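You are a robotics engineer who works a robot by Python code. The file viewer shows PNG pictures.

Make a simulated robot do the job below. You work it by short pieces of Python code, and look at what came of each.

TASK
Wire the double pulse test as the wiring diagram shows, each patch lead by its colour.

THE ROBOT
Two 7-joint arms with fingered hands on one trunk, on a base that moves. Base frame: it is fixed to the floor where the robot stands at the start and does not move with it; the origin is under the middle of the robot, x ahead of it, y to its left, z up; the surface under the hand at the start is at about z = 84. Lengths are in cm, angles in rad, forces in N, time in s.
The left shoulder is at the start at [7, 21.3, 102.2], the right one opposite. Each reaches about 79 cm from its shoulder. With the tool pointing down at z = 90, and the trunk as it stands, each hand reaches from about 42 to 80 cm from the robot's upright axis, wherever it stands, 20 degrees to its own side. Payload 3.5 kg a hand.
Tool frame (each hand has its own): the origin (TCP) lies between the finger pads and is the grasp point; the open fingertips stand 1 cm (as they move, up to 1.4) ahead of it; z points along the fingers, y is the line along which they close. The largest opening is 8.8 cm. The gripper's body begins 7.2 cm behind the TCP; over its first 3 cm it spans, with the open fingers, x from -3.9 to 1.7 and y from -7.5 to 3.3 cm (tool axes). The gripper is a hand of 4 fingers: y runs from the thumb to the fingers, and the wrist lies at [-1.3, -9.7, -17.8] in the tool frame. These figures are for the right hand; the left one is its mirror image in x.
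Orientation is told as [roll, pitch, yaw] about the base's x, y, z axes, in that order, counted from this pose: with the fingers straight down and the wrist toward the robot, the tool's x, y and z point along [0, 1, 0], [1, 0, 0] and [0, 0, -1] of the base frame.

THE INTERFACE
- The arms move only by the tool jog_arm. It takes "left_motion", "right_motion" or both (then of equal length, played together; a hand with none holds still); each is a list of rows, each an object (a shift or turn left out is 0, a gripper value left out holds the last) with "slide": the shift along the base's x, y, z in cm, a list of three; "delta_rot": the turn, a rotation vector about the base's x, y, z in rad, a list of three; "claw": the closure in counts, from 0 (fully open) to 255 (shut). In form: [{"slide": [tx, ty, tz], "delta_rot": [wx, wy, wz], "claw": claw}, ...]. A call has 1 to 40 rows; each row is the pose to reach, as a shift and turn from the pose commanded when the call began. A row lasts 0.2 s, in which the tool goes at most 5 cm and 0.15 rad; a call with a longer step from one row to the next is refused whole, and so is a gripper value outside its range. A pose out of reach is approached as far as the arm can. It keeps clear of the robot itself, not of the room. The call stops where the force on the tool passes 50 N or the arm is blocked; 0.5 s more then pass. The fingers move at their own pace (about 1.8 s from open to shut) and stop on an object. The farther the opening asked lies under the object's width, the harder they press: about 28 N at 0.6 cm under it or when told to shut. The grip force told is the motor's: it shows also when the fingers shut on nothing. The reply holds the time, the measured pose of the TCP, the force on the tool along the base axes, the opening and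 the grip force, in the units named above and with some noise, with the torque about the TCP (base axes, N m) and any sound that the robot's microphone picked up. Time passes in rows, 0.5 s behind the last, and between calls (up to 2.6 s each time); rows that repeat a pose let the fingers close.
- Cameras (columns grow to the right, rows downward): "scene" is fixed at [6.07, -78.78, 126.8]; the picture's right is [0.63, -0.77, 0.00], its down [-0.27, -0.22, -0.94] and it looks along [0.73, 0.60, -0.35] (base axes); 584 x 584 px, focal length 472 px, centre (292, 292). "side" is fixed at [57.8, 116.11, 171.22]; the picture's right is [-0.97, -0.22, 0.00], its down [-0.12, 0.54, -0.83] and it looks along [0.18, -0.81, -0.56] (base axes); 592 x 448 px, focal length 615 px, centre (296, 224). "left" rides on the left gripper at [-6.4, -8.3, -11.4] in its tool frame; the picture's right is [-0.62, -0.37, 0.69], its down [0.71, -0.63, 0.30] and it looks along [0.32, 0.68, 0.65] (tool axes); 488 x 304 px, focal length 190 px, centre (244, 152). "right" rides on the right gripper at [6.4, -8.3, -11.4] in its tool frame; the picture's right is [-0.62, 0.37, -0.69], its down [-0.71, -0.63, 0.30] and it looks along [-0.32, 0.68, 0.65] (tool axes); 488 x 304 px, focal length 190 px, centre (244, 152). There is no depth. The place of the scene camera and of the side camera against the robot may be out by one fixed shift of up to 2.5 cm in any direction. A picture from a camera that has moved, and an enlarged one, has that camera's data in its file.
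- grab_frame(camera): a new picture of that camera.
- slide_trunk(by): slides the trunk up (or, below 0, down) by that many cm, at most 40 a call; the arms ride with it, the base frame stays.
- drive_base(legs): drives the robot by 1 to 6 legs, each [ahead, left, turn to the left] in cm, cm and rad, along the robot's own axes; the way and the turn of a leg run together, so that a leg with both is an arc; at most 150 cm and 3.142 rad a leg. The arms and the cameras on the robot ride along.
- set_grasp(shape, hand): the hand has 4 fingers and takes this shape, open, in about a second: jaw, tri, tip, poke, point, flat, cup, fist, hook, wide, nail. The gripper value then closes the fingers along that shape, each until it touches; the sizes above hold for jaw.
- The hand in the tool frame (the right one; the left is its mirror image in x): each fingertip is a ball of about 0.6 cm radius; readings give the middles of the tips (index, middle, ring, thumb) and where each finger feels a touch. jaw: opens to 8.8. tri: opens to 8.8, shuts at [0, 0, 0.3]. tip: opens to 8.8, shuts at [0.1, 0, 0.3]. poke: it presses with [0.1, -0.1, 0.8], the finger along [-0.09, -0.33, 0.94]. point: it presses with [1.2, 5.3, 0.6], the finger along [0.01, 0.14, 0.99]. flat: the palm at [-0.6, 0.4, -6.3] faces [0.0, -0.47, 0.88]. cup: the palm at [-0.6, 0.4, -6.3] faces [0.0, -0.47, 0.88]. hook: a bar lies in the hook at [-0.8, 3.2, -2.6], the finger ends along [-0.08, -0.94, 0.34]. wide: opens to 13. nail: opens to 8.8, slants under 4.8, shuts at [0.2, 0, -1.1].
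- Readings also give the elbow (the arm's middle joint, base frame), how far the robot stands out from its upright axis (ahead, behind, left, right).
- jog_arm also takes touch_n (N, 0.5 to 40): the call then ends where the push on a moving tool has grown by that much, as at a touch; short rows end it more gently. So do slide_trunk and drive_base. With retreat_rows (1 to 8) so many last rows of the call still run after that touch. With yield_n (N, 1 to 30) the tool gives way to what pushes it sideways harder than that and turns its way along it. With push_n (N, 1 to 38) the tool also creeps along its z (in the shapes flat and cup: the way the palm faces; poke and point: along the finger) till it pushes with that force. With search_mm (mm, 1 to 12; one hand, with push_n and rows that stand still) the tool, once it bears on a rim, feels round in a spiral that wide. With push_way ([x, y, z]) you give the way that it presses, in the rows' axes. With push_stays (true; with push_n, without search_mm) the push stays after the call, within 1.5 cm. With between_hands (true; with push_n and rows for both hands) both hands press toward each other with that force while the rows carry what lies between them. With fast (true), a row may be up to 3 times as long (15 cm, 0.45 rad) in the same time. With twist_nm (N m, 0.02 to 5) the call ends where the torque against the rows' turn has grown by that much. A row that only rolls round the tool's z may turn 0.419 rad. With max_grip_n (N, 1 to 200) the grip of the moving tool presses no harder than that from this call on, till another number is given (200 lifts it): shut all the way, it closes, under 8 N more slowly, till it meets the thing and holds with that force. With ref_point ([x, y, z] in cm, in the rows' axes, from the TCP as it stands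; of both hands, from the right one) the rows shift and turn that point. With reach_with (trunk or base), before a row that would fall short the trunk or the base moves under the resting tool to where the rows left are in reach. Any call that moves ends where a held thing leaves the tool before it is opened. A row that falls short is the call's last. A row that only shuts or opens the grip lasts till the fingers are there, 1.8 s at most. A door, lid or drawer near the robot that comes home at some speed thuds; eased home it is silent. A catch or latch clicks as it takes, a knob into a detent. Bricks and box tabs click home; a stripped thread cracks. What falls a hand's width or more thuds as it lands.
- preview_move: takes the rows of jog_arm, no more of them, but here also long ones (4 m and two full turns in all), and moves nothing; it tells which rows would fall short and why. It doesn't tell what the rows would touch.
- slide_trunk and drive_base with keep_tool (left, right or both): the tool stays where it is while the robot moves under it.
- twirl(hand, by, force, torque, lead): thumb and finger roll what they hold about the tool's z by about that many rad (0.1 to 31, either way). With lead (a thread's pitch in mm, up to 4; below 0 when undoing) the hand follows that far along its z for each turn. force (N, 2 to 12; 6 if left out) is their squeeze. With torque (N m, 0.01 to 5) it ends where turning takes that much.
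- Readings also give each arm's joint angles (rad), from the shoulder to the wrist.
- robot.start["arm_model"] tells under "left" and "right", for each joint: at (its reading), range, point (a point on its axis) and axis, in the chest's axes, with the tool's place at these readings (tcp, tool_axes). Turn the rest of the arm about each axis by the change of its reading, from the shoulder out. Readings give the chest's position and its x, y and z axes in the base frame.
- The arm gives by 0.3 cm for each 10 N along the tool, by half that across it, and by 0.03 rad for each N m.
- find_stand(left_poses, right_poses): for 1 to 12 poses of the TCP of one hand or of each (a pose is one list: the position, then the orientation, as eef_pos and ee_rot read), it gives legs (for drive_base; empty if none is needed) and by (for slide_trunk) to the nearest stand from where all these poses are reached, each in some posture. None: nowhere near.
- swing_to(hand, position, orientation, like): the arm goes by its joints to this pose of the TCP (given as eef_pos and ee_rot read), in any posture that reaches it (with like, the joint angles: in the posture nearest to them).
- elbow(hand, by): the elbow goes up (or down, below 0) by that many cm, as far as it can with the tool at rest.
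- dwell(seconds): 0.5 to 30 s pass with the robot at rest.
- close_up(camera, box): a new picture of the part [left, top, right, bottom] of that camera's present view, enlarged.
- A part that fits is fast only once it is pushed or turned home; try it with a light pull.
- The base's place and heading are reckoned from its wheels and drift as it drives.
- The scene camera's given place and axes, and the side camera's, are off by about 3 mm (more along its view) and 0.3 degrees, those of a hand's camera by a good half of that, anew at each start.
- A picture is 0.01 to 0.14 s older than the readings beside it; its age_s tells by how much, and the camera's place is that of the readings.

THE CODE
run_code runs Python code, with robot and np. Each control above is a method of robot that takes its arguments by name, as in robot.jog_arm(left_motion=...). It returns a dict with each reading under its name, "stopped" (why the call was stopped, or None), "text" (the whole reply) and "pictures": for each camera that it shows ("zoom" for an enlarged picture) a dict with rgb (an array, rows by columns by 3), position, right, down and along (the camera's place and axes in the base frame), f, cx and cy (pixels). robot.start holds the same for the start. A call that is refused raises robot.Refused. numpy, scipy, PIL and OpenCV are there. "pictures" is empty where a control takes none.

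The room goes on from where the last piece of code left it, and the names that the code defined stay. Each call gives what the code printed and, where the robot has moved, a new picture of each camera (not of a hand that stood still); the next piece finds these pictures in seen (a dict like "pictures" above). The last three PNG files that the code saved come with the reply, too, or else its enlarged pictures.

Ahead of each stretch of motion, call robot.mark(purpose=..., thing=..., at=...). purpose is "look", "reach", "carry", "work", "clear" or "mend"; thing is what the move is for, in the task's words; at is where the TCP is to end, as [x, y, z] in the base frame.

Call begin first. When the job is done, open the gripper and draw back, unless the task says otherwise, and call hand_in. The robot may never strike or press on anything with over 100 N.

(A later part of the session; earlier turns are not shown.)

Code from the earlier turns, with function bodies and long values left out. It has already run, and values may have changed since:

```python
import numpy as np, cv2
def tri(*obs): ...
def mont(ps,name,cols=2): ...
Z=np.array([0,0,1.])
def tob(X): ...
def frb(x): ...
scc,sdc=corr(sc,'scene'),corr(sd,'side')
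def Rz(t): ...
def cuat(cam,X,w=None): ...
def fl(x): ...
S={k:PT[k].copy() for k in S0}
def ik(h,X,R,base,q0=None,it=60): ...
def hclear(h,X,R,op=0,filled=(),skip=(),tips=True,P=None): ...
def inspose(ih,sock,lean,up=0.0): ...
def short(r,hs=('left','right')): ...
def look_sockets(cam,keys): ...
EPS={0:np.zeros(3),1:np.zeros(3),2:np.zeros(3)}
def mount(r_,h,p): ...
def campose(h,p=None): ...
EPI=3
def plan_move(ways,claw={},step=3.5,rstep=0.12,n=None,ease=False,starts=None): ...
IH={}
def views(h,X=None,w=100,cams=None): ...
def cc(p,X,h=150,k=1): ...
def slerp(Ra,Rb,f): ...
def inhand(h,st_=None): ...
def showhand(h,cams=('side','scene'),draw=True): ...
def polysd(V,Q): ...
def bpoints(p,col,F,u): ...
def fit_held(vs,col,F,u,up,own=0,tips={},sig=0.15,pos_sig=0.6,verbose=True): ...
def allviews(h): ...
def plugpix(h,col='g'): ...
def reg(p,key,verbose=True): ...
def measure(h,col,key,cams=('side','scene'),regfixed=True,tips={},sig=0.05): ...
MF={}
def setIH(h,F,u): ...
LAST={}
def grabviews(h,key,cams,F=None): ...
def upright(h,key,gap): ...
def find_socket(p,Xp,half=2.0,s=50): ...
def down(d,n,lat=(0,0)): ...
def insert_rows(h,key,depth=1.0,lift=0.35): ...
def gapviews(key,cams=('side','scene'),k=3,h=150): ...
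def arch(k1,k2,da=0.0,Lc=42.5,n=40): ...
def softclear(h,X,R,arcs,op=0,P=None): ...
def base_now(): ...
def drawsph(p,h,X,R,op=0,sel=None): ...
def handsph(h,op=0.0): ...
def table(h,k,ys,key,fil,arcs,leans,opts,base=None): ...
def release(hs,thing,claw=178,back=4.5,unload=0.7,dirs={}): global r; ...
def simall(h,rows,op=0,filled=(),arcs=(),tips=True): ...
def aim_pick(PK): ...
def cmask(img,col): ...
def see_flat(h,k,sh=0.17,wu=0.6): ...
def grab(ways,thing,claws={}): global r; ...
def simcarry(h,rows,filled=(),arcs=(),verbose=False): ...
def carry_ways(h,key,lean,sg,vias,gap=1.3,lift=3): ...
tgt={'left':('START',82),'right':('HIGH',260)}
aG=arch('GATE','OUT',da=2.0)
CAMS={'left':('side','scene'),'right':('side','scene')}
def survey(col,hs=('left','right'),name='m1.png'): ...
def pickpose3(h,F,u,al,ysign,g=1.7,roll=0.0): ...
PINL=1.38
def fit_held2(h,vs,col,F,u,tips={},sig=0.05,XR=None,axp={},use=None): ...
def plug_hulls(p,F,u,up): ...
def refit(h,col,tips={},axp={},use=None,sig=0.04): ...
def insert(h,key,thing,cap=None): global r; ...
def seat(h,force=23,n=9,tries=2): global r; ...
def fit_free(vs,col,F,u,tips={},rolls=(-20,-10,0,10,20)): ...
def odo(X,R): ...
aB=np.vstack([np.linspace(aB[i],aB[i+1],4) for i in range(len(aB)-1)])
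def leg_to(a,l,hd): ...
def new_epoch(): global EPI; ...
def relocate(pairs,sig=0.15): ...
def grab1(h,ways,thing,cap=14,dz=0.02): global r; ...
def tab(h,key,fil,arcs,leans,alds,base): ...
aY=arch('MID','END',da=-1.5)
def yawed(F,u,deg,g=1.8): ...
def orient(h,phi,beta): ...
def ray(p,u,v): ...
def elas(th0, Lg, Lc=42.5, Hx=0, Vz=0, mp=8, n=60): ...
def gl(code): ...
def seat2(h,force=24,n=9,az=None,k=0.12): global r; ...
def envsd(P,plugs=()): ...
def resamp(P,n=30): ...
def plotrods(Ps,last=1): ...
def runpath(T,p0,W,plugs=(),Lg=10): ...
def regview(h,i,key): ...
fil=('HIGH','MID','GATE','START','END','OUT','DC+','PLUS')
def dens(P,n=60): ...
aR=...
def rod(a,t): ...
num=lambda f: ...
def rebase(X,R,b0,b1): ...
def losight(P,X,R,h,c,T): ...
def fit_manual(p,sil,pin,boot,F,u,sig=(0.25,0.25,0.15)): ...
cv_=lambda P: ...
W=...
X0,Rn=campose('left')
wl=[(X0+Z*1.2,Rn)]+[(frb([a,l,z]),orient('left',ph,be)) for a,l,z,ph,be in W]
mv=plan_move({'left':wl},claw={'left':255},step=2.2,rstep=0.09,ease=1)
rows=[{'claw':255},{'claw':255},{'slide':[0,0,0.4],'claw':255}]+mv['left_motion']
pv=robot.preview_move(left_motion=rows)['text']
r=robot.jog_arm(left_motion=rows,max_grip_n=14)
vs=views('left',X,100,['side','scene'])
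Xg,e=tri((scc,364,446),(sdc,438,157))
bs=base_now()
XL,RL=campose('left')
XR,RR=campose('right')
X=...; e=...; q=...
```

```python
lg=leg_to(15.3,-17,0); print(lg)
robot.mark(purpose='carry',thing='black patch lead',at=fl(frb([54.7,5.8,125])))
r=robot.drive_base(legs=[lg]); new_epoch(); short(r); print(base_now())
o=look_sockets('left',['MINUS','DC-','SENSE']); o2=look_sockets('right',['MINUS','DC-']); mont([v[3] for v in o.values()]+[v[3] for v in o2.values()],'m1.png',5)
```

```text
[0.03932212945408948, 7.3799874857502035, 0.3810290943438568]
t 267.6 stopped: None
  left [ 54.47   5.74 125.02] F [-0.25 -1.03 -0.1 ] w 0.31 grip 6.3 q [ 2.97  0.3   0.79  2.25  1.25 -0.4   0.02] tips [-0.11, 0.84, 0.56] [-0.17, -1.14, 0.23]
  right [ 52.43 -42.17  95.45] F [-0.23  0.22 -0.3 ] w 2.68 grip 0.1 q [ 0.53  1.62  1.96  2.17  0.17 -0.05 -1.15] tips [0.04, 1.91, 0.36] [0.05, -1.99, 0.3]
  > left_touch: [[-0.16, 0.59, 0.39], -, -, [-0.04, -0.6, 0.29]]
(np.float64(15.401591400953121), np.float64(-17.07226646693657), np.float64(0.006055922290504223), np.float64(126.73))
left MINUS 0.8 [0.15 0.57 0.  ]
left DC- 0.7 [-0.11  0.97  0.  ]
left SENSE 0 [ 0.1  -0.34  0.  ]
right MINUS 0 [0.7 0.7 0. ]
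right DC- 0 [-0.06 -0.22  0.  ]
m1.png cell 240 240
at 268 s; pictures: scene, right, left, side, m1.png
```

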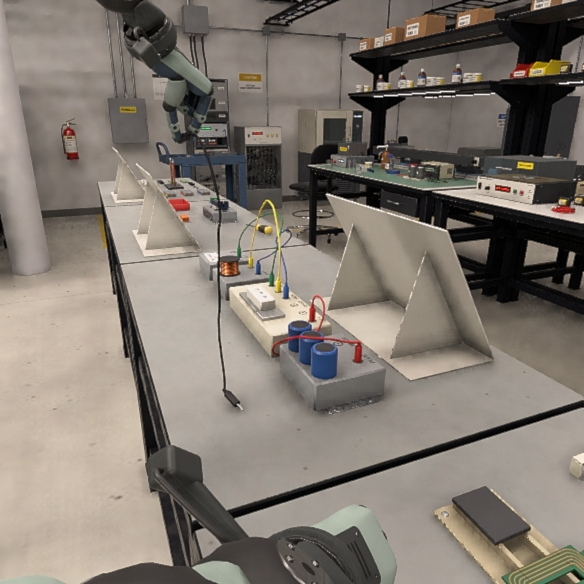

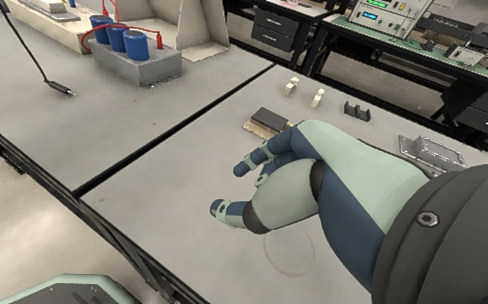

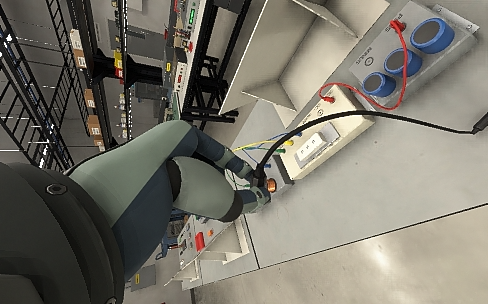

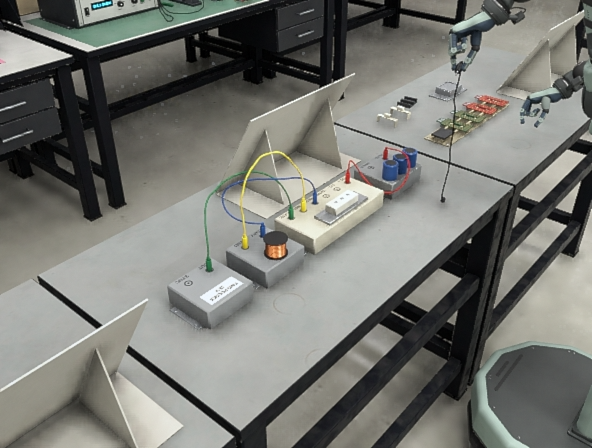

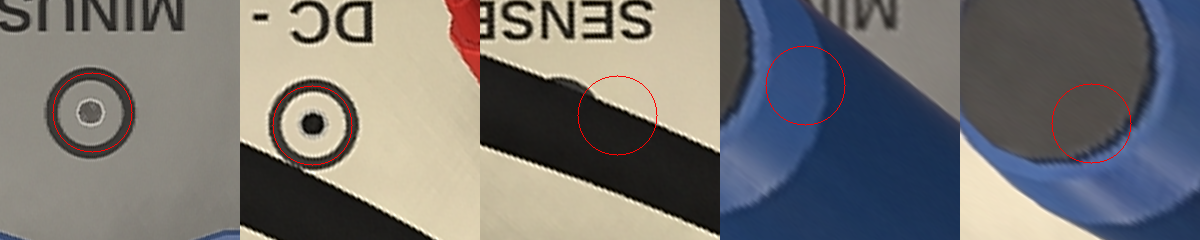

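```python
o=look_sockets('left',['MINUS','DC-'])
relocate([(v[1],S[k]) for k,v in o.items() if v[2]>0.5],sig=0.3); print(base_now())
X1,R1=inspose(IH['left'],S['DC-'],122,up=PINL+1.4); print(tob(X1))
wl=[(frb([a,l,z]),orient('left',ph,be)) for a,l,z,ph,be in [(54.5,11,120.5,103,30),(55,17,113,102,38),(58,22,105.5,103,54),(64.5,23,101,108,72),(71.5,20.5,99.5,115,85)]]+[(X1+frb([-2.3,0.8,3.4]),R1),(X1+frb([-0.3,0.1,1.2]),R1),(X1,R1)]
mv=plan_move({'left':wl},step=1.9,rstep=0.08,ease=1); print(len(mv['left_motion']))
pv=robot.preview_move(**mv)['text']; print(pv[:60])
_=simcarry('left',mv['left_motion'],fil,[aG,aB,aY,aR],True)
```

```text
left MINUS 0.8 [0.08 0.78 0.  ]
left DC- 0.54 [-0.09  0.79  0.  ]
drift step [ 0.01 -0.61] -0.02
(np.float64(15.401591400953121), np.float64(-17.07226646693657), np.float64(0.006055922290504223), np.float64(126.73))
[78.71 16.74 93.89]
28
every row is in reach
left fingertips at the last pose, as n
32.8ca/32.8ca/33.0 31.9ca/32.0ca/32.4 31.1ca/31.2ca/31.8 30.2ca/30.4ca/31.1 29.1ca/28.9mo/30.2 27.7mo/27.2mo/29.4 26.0mo/25.6mo/28.5 24.3mo/24.0mo/26.9 22.4mo/22.0mo/25.0 20.5mo/20.1mo/23.1 18.6mo/18.2mo/21.3 16.8mo/16.3mo/19.6 15.0mo/14.3mo/17.7 13.2mo/12.4mo/15.9 11.5mo/10.5mo/14.2 9.9mo/8.7mo/12.6 8.6mo/6.9mo/11.1 7.7mo/5.5mo/9.7 7.1mo/4.5mo/8.4 6.8mo/4.0mo/7.1 6.2mo/3.4mo/6.2 5.6mo/2.8mo/5.5 5.1mo/2.7mo/5.0 5.1mo/3.4mo/4.7 4.7DC/3.8bo/4.0 3.8DC/3.0bo/3.5 3.2DC/2.2bo/3.0 3.0DC/1.3bo/2.5
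at 271 s; pictures: scene, side, 1082_zoom.png, 1084_zoom.png
```

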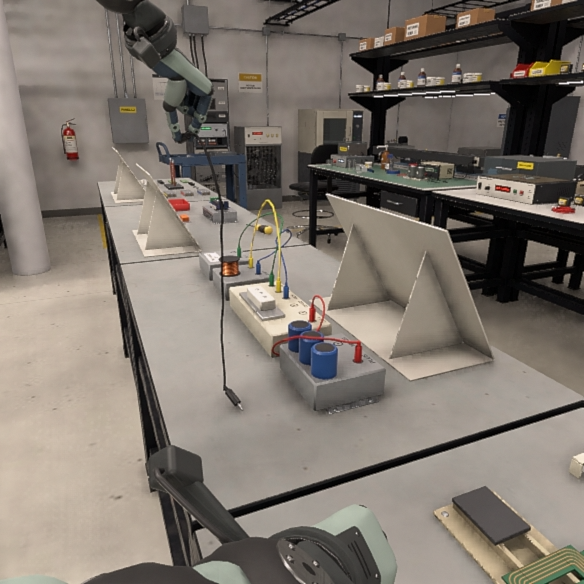

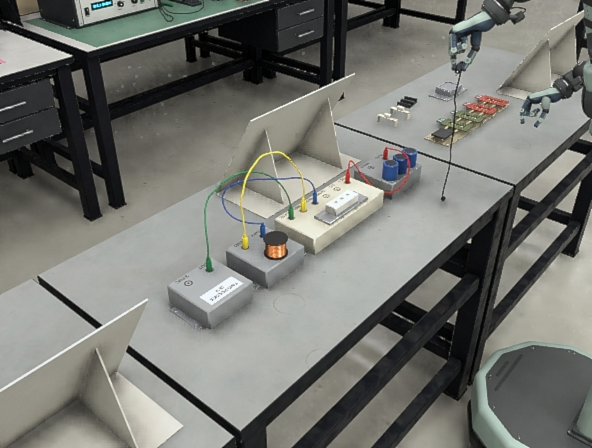

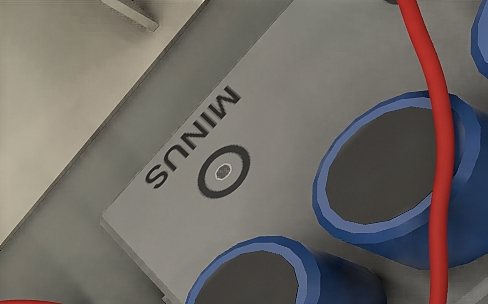

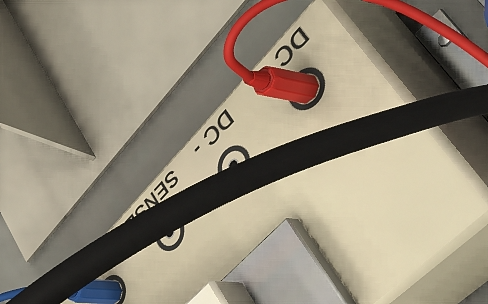

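```python
robot.mark(purpose='carry',thing='black patch lead to DC-',at=fl(X1))
r=robot.jog_arm(**mv); short(r,['left'])
tgt['left']=('DC-',122); CAMS['left']=('scene','side'); grabviews('left','DC-',CAMS['left'])
D=LAST['left']
def rawviews(h,name='m1.png',g=0.65):
    D=LAST[h]; ims=[cc(p,D['cen'],150,1 if p['f']/((D['cen']-p['position'])@p['along'])>45 else 2) for p in D['vs']]
    mont([(255*(cv2.resize(i,None,fx=2,fy=2,interpolation=cv2.INTER_CUBIC)/255.)**g).astype(np.uint8) for i in ims],name,3)
rawviews('left')
```

```text
t 277.2 stopped: None
  left [78.69 17.13 93.79] F [-0.16 -0.99  0.4 ] w 0.43 grip 6.8 q [ 1.72  0.88  0.6   1.37 -0.09  0.15 -0.19] tips [-0.11, 0.81, 0.49] [-0.1, -0.99, 0.33]
  > left_touch: [[-0.07, 0.53, 0.42], -, -, [-0.11, -0.77, 0.33]]
  > left joints allow a turn about the tool's z of: [1.047, -1.396]
  left DC- match 0.67 cam shift [0.11 0.07]
m1.png cell 600 600
at 277 s; pictures: scene, left, side, m1.png
```

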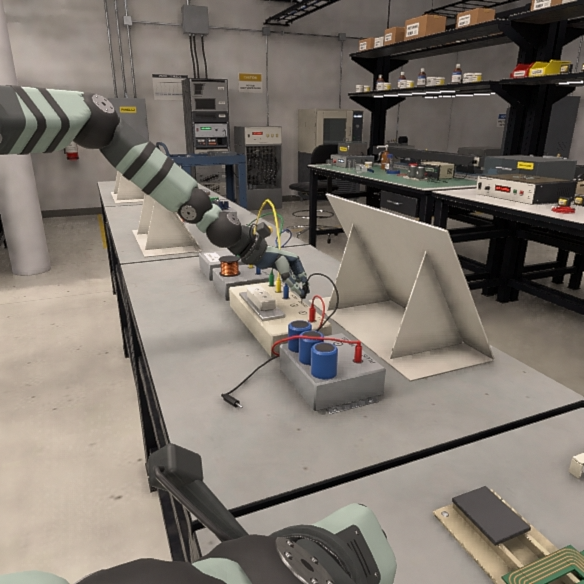

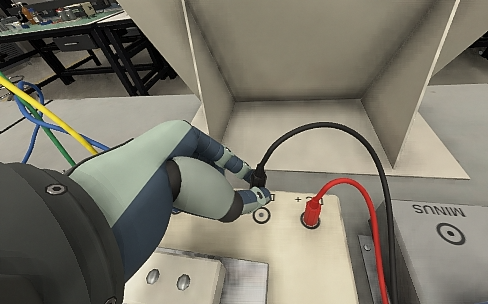

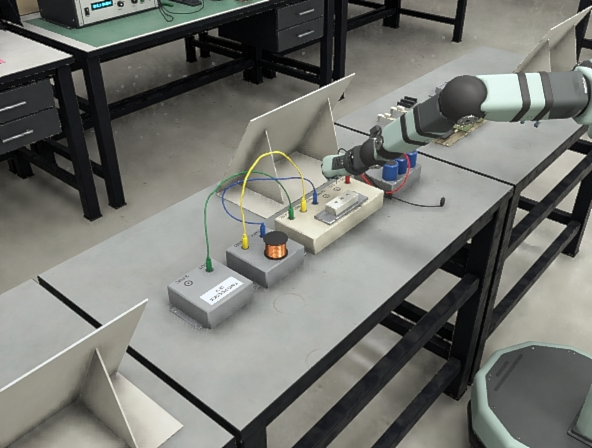

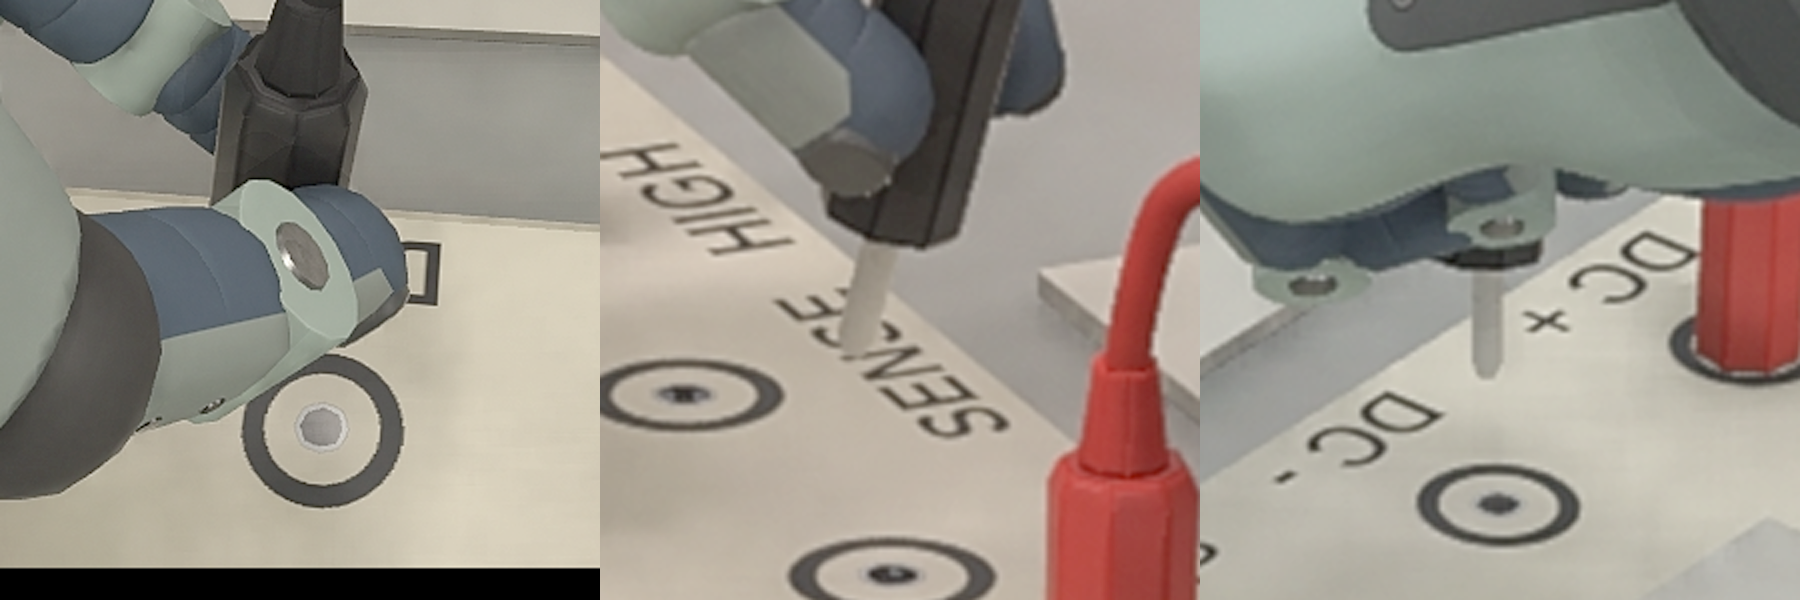

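```python
raw,ims=refit('left','k',tips={1:(125.5,178),2:(143.5,189.5)},axp={0:[(141,95),(147.5,45),(154.5,2)],1:[(138.5,122.5),(168.5,2)],2:[(144.5,136)]},use=[])
mont([(255*(cv2.resize(i,None,fx=2,fy=2,interpolation=cv2.INTER_CUBIC)/255.)**0.7).astype(np.uint8) for i in ims],'m1.png',3)
ih=LAST['left']['IH']
for ln in range(112,140,4):
    X2,R2=inspose(ih,S['DC-'],ln,up=-0.45); c=hclear('left',X2,R2,0.0,fil,tips=False); print(ln,round(c[0],1),c[1],end=' | ')
pz=cuat('scene',frb([70,5,90]),110); pz2=cuat('side',frb([70,5,90]),110); mont([pz,pz2],'m2.png',2)
```

```text
left tip-socket [-0.16  0.5   1.89] tilt [-8.56  9.46] off [ 0.02  0.    0.   -0.01 -0.    0.  ] in hand [ 1.03 -0.    1.18] [ 0.79 -0.04  0.61]
m1.png cell 600 600
112 -0.5 HIGH | 116 0.0 HIGH | 120 -0.1 mod | 124 -0.2 mod | 128 -0.2 mod | 132 -0.1 mod | 136 -0.1 mod | m2.png cell 592 584
at 277 s; pictures: m1.png, m2.png
```

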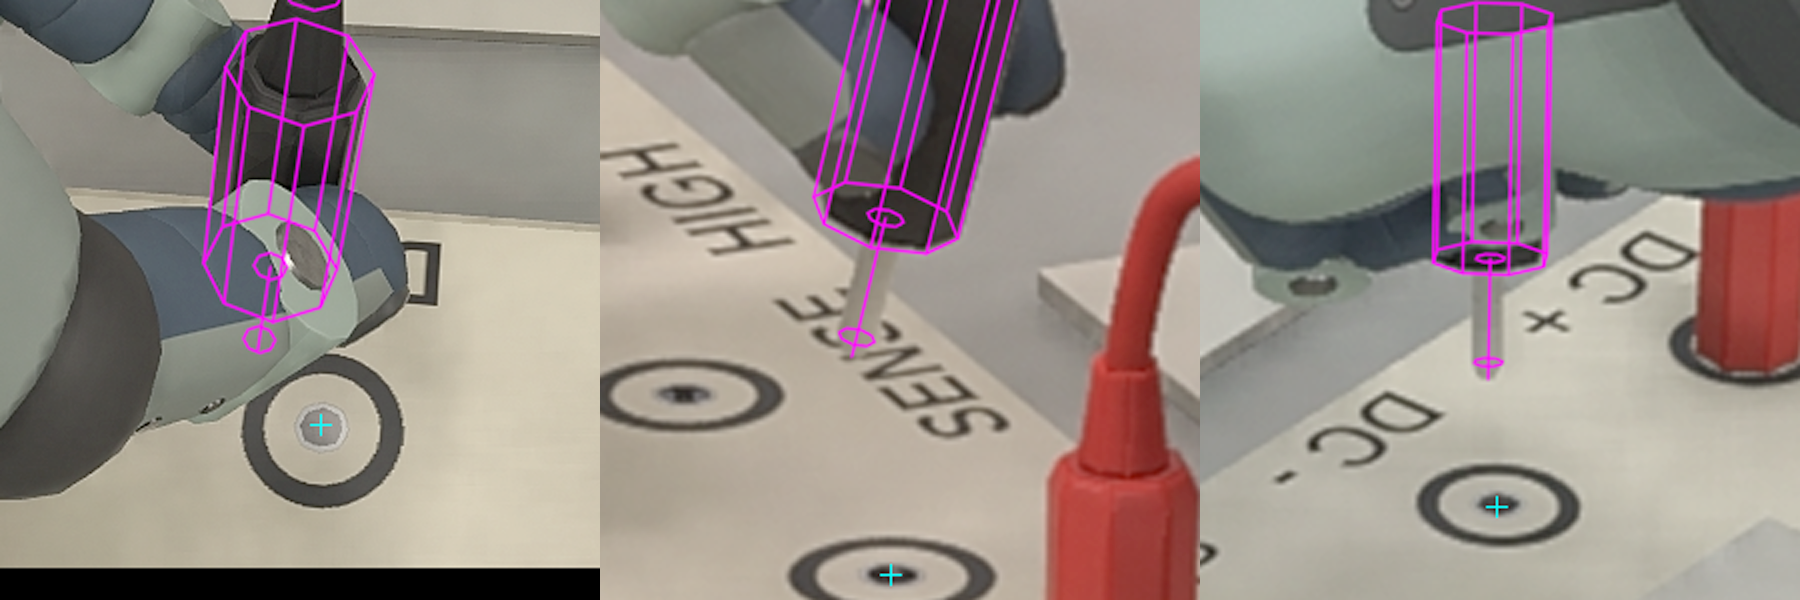

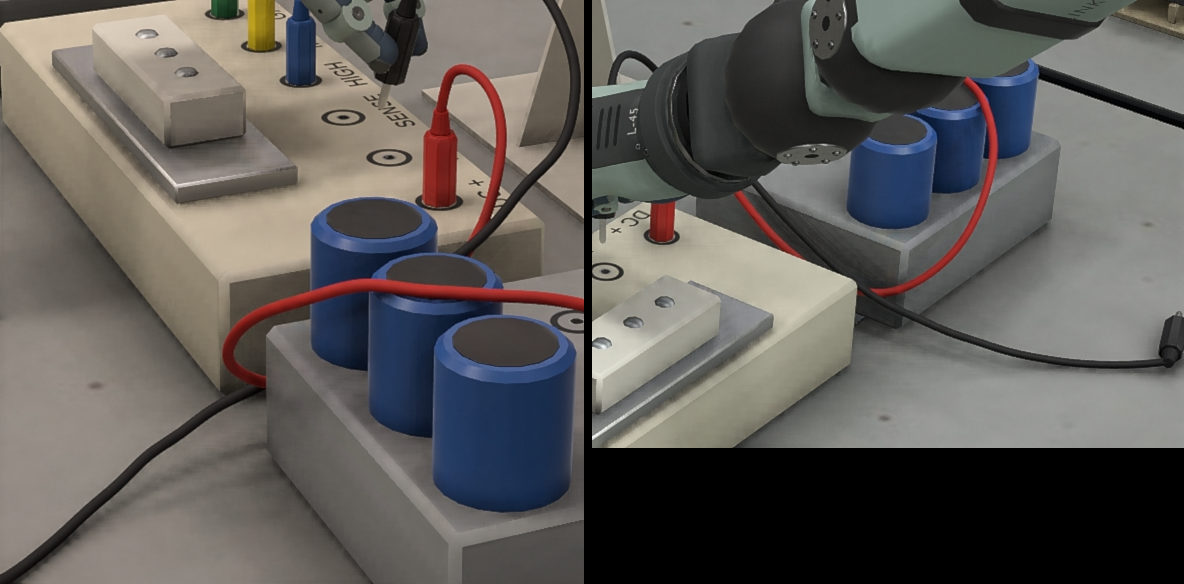

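```python
F,u=MF['left']; Cs=F+u*(PINL-0.2); d=S['DC-']-Cs; print(tob(d)); Re=Rz(EPS[EPI][2])
dxy=d*[1,1,0]; ztop=d[2]+0.2
rows=[{'slide':fl(Re.T@(dxy*f+Z*(ztop+0.5)*g))} for f,g in((0.4,0.35),(0.8,0.7),(1,1))]+[{'slide':fl(Re.T@(dxy+Z*(ztop+s)))} for s in(0.3,0.1,-0.08,-0.22)]
robot.mark(purpose='work',thing='black plug into DC-',at=fl(campose('left')[0]+dxy+Z*(ztop-0.22)))
r=robot.jog_arm(left_motion=rows,touch_n=3.5); short(r,['left'])
grabviews('left','DC-',CAMS['left']); rawviews('left')
```

```text
[ 0.13 -0.47 -2.08]
t 279.1 stopped: None
  left [78.81 16.81 91.91] F [0.48 0.81 1.7 ] w 0.41 grip 6.2 q [ 1.65  0.84  0.61  1.32 -0.14  0.16 -0.17] tips [-0.11, 0.81, 0.49] [0.02, -1.08, 0.11]
  > left_touch: [[-0.06, 0.49, 0.41], -, -, [-0.08, -0.74, 0.28]]
  > left joints allow a turn about the tool's z of: [0.873, -1.396]
  left DC- match 0.42 cam shift [0.22 0.07]
m1.png cell 600 600
at 279 s; pictures: scene, left, side, m1.png
```

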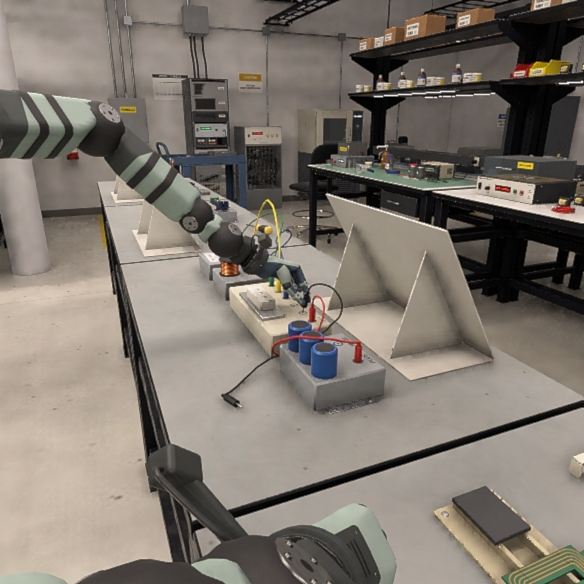

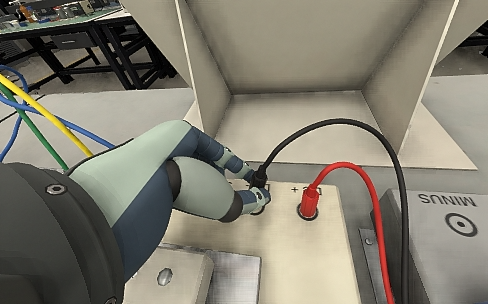

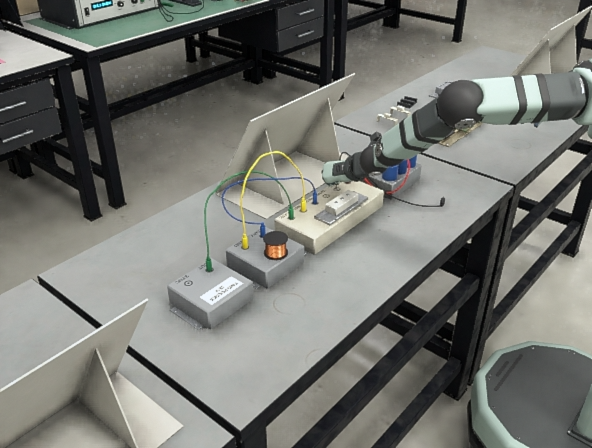

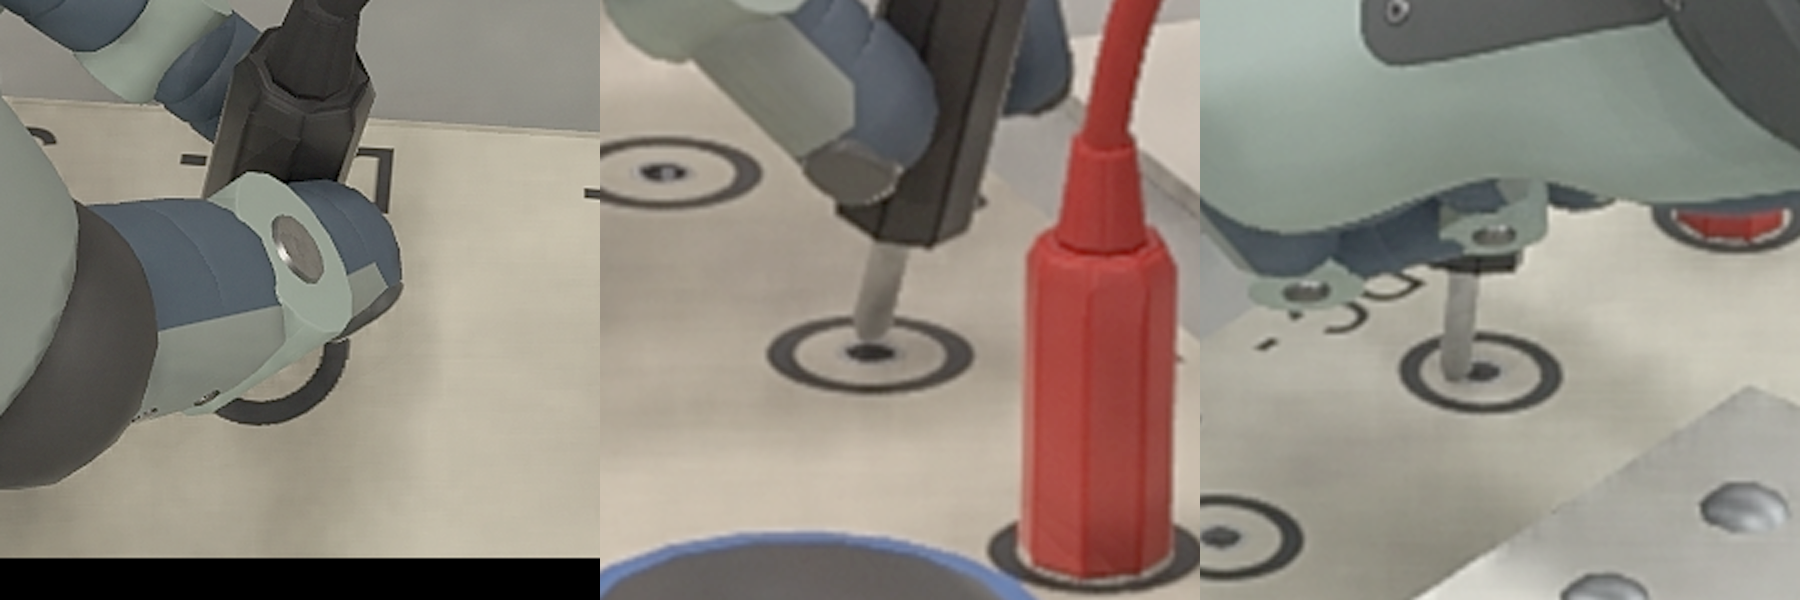

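```python
raw,ims=refit('left','k',tips={1:(135,172.5),2:(128,191.5)},axp={0:[(137,95),(148,45),(163,2)],1:[(143.5,123.5),(172,2)],2:[(131.5,137.5)]},use=[])
mont([(255*(cv2.resize(i,None,fx=2,fy=2,interpolation=cv2.INTER_CUBIC)/255.)**0.7).astype(np.uint8) for i in ims],'m1.png',3)
```

```text
left tip-socket [ 0.13  0.27 -0.05] tilt [-4.95 13.39] off [ 0.02  0.01  0.   -0.01 -0.    0.  ] in hand [1.12 0.12 1.17] [0.81 0.05 0.59]
m1.png cell 600 600
at 279 s; pictures: m1.png
```

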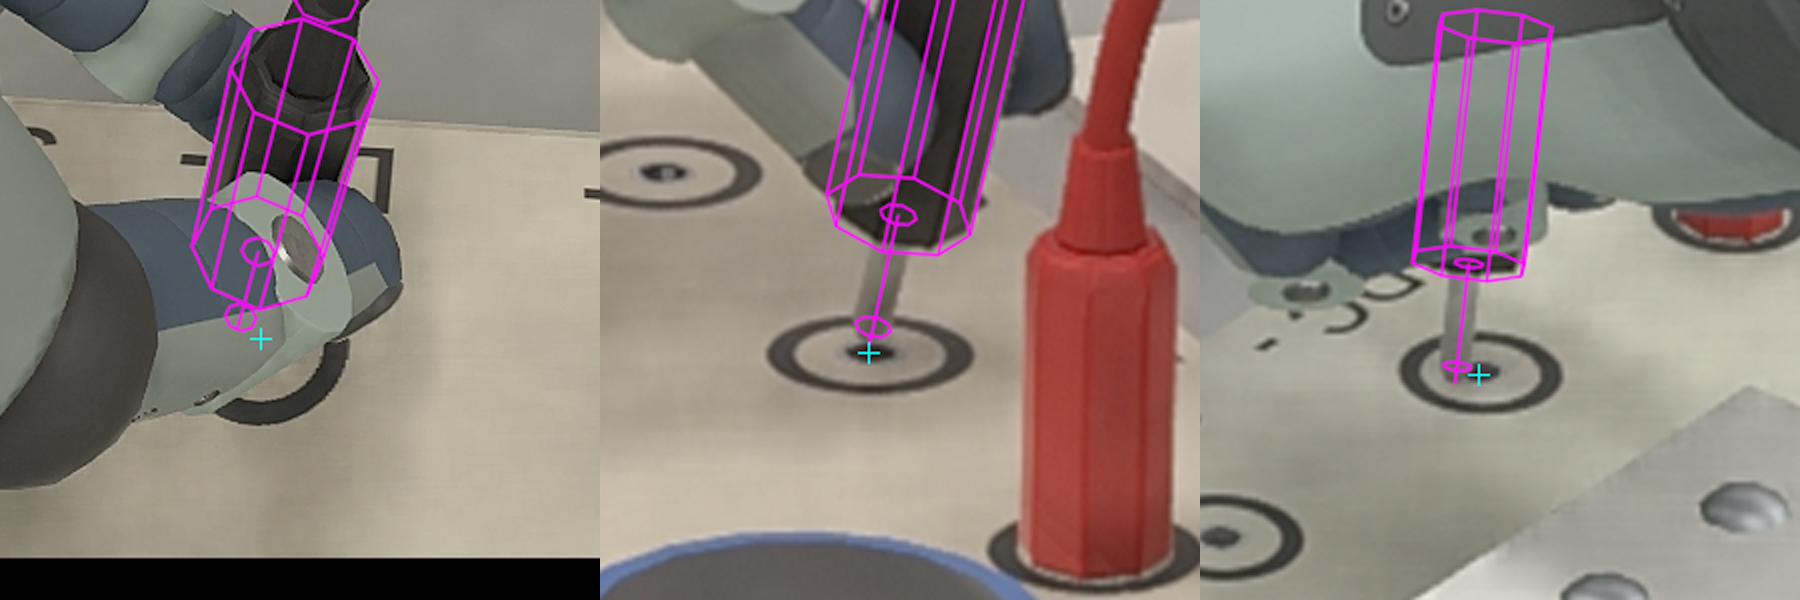

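```python
dxy=frb([-0.12,-0.21,0])
rows=[{'slide':fl(Re.T@dxy*f+Z*dz)} for f,dz in((0.3,0.22),(1,0.25),(1,0.1),(1,-0.06))]
robot.mark(purpose='work',thing='black plug into DC-',at=fl(campose('left')[0]+dxy-Z*0.2))
r=robot.jog_arm(left_motion=rows,touch_n=4); short(r,['left'])
grabviews('left','DC-',CAMS['left']); rawviews('left')
```

```text
t 280.4 stopped: None
  left [78.64 16.5  91.81] F [ 0.64 -0.57  1.8 ] w 0.31 grip 10.3 q [ 1.65  0.84  0.61  1.33 -0.14  0.16 -0.18] tips [-0.12, 0.82, 0.41] [-0.12, -1.02, 0.23]
  > left_touch: [[-0.01, 0.55, 0.39], -, -, [-0.09, -0.58, 0.32]]
  > left joints allow a turn about the tool's z of: [0.873, -1.396]
  left DC- match 0.42 cam shift [0.01 0.19]
m1.png cell 600 600
at 280 s; pictures: scene, side, m1.png
```

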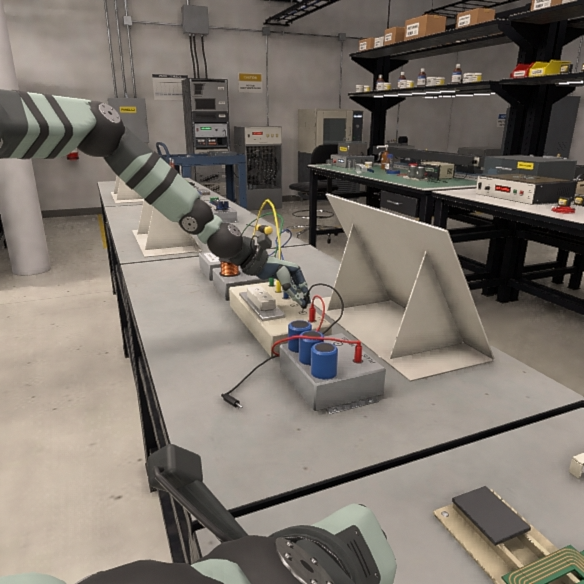

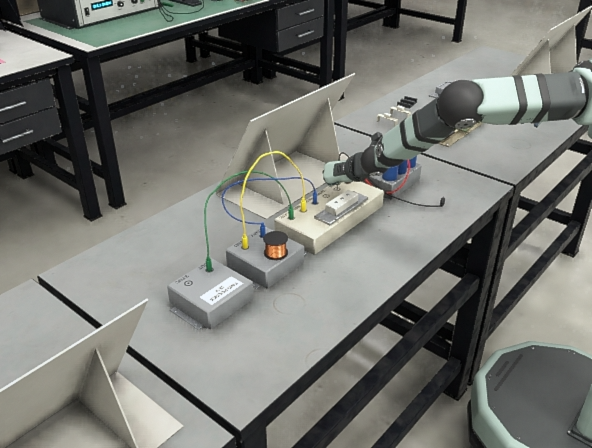

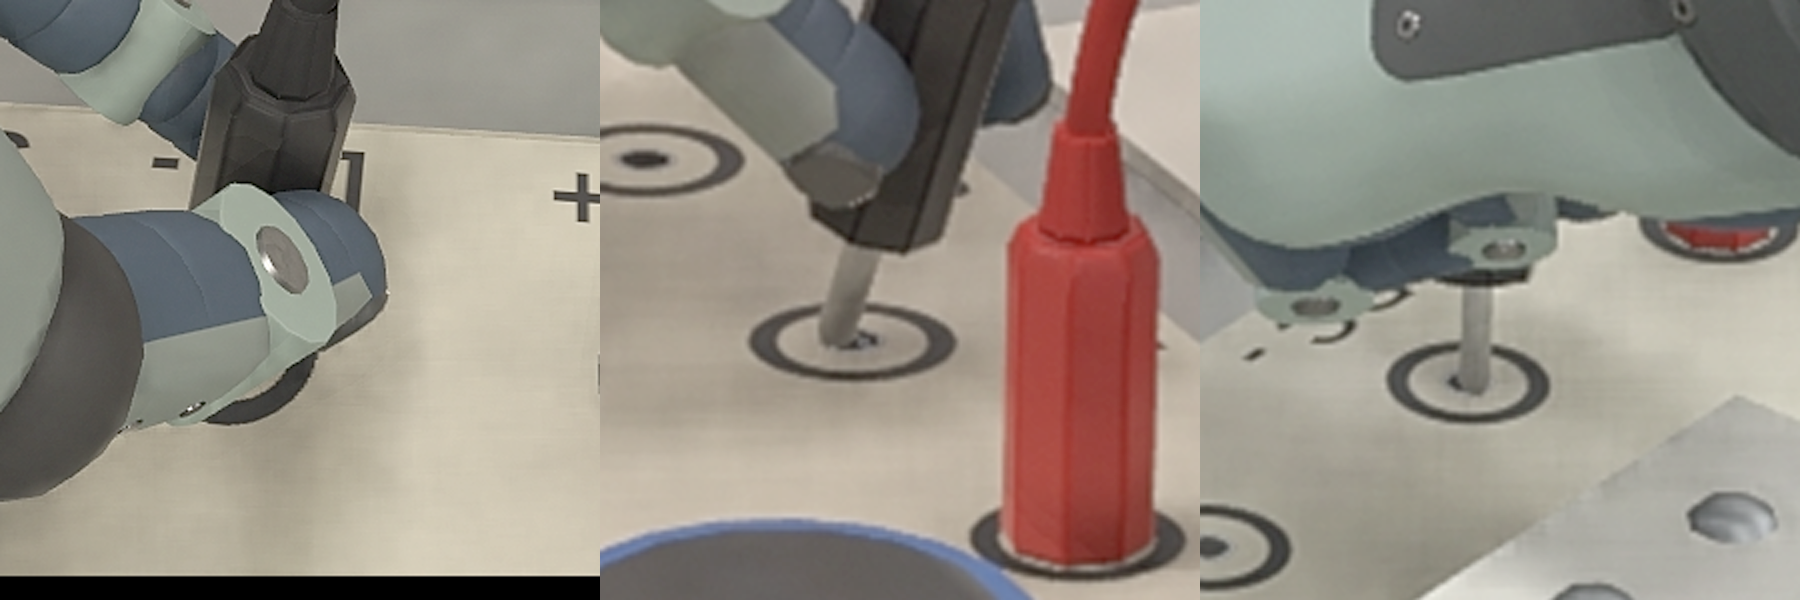

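```python
raw,ims=refit('left','k',tips={1:(118.5,175),2:(137,198)},axp={0:[(130,95),(139,47),(151,2)],1:[(130,125),(163,2)],2:[(138.5,144)]},use=[])
F,u=MF['left']; Cs=F+u*(PINL-0.2); dxy=(S['DC-']-Cs)*[1,1,0]; print(tob(dxy))
dxy=frb([0.14,-0.1,0])
rows=[{'slide':fl(Re.T@dxy*f+Z*dz)} for f,dz in((0.6,0.05),(1,0.0),(1,-0.1),(1,-0.18))]
robot.mark(purpose='work',thing='black plug into DC-',at=fl(campose('left')[0]+dxy-Z*0.2))
r=robot.jog_arm(left_motion=rows,touch_n=4); short(r,['left'])
grabviews('left','DC-',CAMS['left']); rawviews('left')
```

```text
left tip-socket [-0.13  0.04 -0.09] tilt [-7.77 11.98] off [-0.01 -0.    0.01 -0.01 -0.    0.01] in hand [1.14 0.11 1.21] [ 0.81 -0.01  0.58]
[0.1 0.  0. ]
t 281.7 stopped: None
  left [78.88 16.46 91.68] F [-0.08 -0.72  2.1 ] w 0.27 grip 10.8 q [ 1.64  0.83  0.61  1.32 -0.14  0.16 -0.17] tips [-0.09, 0.85, 0.47] [-0.13, -1.08, 0.18]
  > left_touch: [[-0.07, 0.6, 0.42], -, -, [-0.12, -0.56, 0.36]]
  > left joints allow a turn about the tool's z of: [0.873, -1.396]
  left DC- match 0.42 cam shift [-0.02  0.28]
m1.png cell 600 600
at 282 s; pictures: scene, side, m1.png
```

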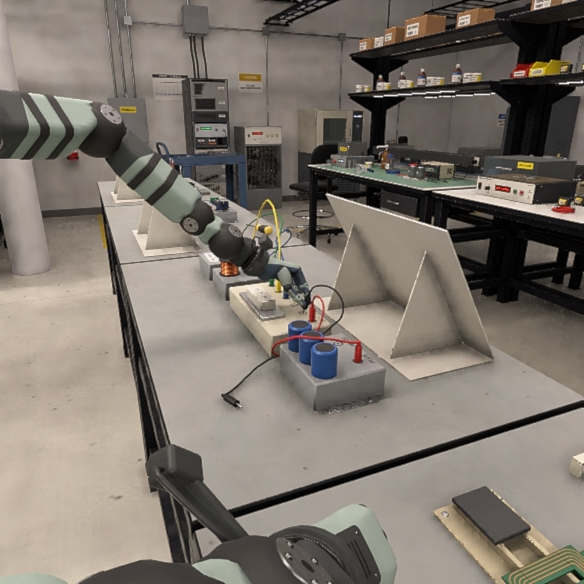

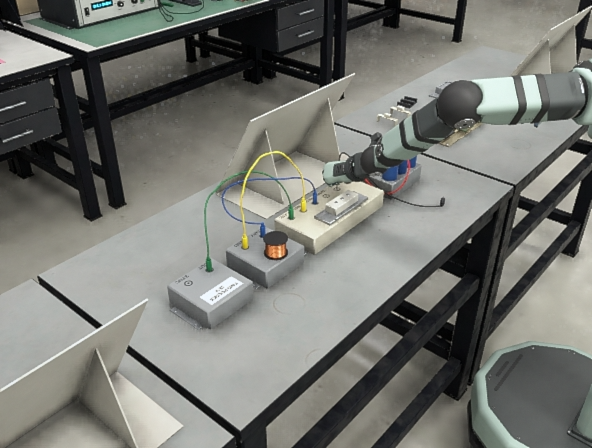

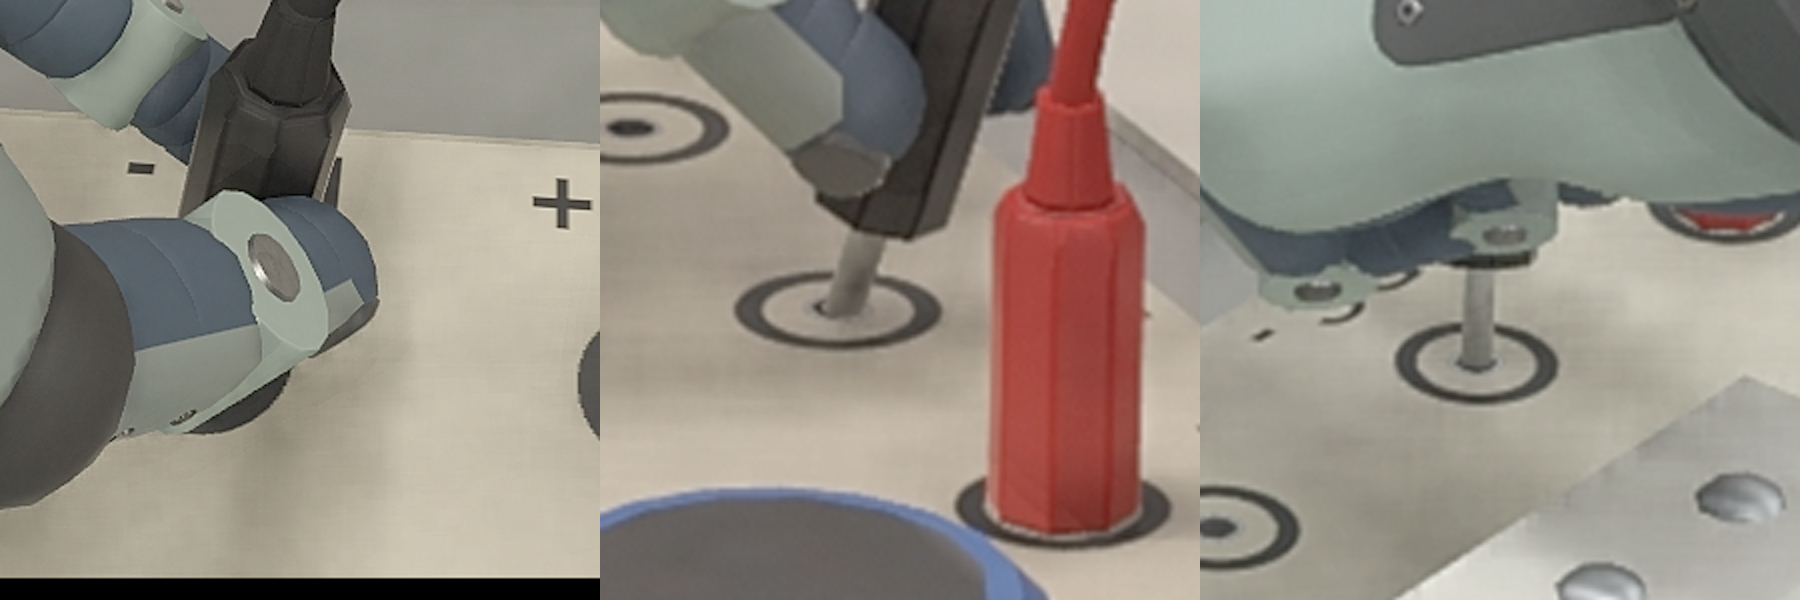

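```python
X0,Rn=campose('left'); dxy=frb([-0.41,0.64,0]); hv=frb([np.cos(np.radians(122)),np.sin(np.radians(122)),0]); w=np.cross(hv,Z)*np.radians(5)
rows=[{'slide':fl(Re.T@(dxy*f+Z*dz)),'delta_rot':fl(Re.T@w*f)} for f,dz in((0.15,-0.03),(0.35,-0.05),(0.6,-0.06),(0.85,-0.08),(1,-0.12),(1,-0.26),(1,-0.4),(1,-0.55),(1,-0.7))]
robot.mark(purpose='work',thing='black plug into DC-',at=fl(X0+dxy-Z*0.7))
r=robot.jog_arm(left_motion=rows,touch_n=4.5); short(r,['left']); print(tob(campose('left')[0]-X0))
grabviews('left','DC-',CAMS['left']); rawviews('left')
X0,Rn=campose('left'); print(hclear('left',X0-Z*1.3,Rn,0.0,fil,tips=False))
```

```text
t 284.2 stopped: stopped in row 9 (left hand): the force on the tool changed by as much as was asked; the commanded pose now lies on the row's line, as far along as the tool got
  left [78.4  17.11 91.27] F [0.62 0.1  1.3 ] w 0.26 grip 14.0 q [ 1.68  0.81  0.58  1.33 -0.05  0.18 -0.18] tips [-0.16, 0.87, 0.38] [-0.09, -0.99, 0.21]
  > left_touch: [[-0.26, 0.61, 0.46], -, -, [-0.11, -0.57, 0.36]]
  > left joints allow a turn about the tool's z of: [0.873, -1.396]
  > stopped in row 9 (left hand): the force on the tool changed by as much as was asked; the commanded pose now lies on the row's line, as far along as the tool got
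[-0.43  0.55 -0.34]
  left DC- match 0.39 cam shift [0.2  0.07]
m1.png cell 600 600
(1.209010646251814, 'mod')
at 284 s; pictures: scene, left, side, m1.png
```

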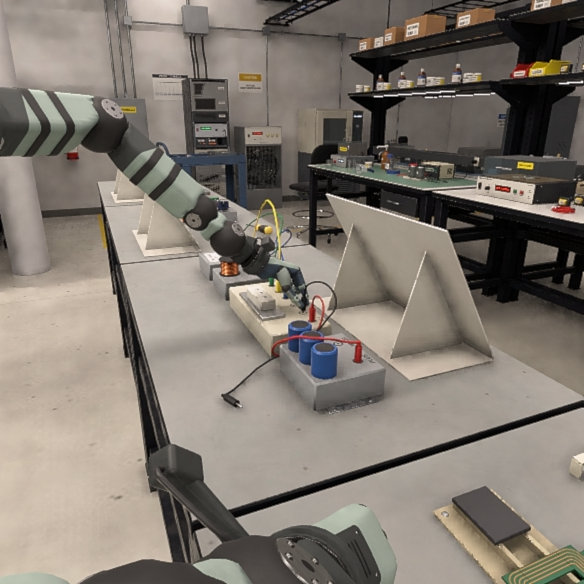

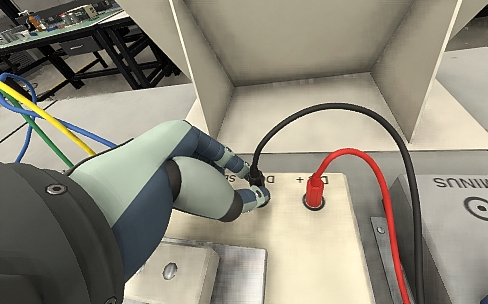

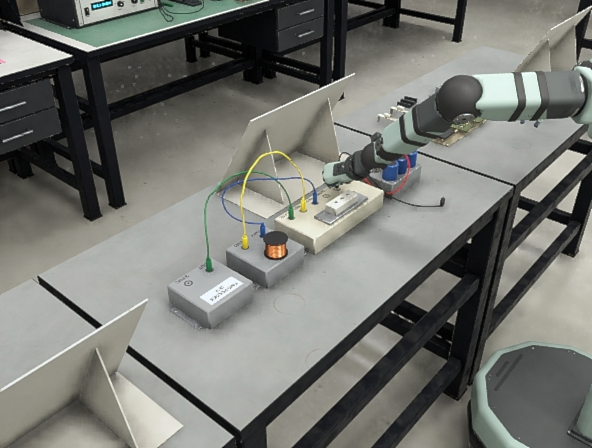

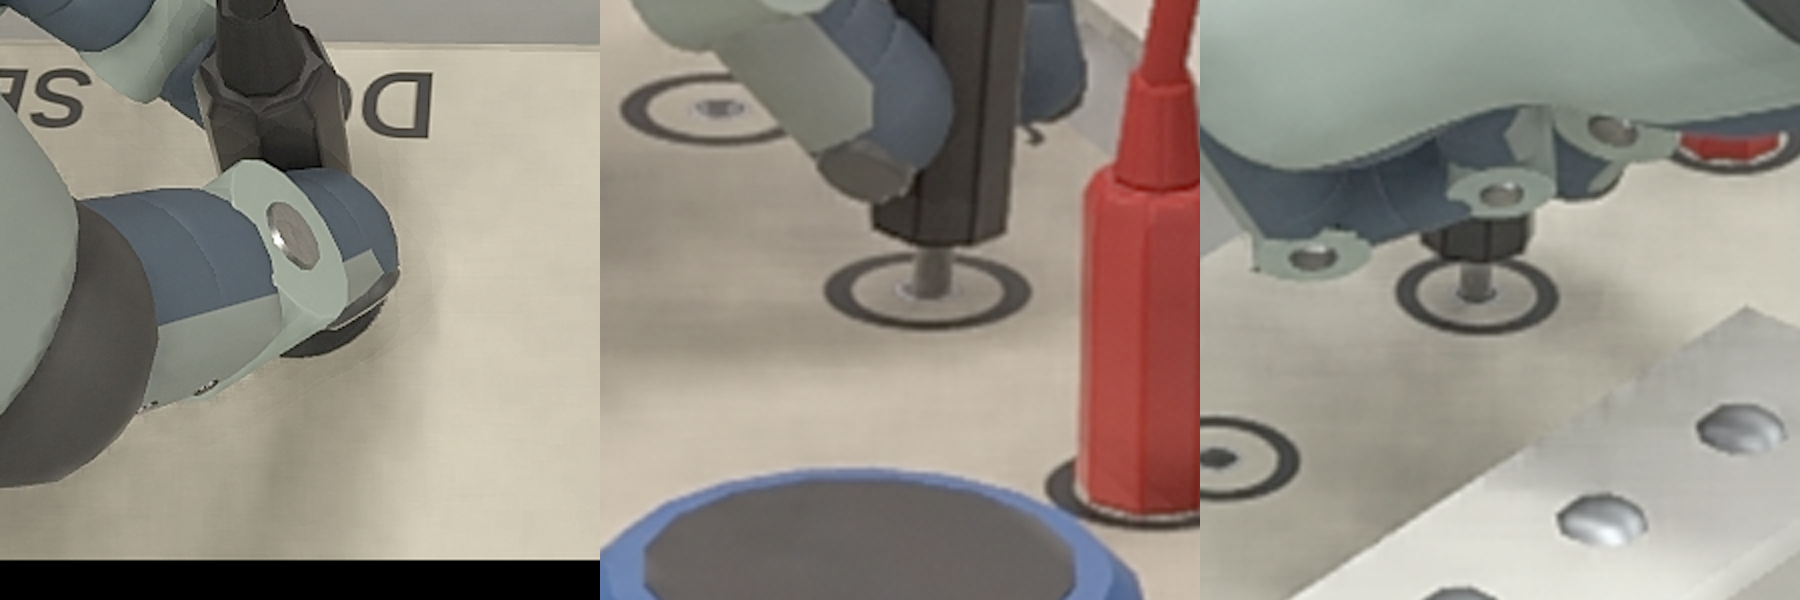

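```python
robot.mark(purpose='work',thing='black plug into DC-',at=fl(campose('left')[0]-Z*0.7))
ok=seat2('left',24,9,az=147,k=0.12); print(ok)
grabviews('left','DC-',CAMS['left']); rawviews('left')
```

```text
t 286.3 stopped: None
  left [78.49 17.14 90.13] F [-0.77  0.39 22.2 ] w 0.18 grip 27.8 q [ 1.62  0.8   0.59  1.28 -0.11  0.18 -0.17] tips [-0.02, 0.84, 0.39] [-0.24, -0.83, 0.16]
  > left_mean force: [-0.74, 0.54, 16.04]
  > left_touch: [[-0.05, 0.65, 0.39], -, -, [-0.32, -0.55, 0.22]]
  > right_mean force: [-0.02, -0.09, -0.01]
  > left joints allow a turn about the tool's z of: [0.873, -1.396]
  > heard: snap
sank 0.98 z 90.32
True
  left DC- match 0 cam shift [0. 0.]
m1.png cell 600 600
at 286 s; pictures: scene, left, side, m1.png
```

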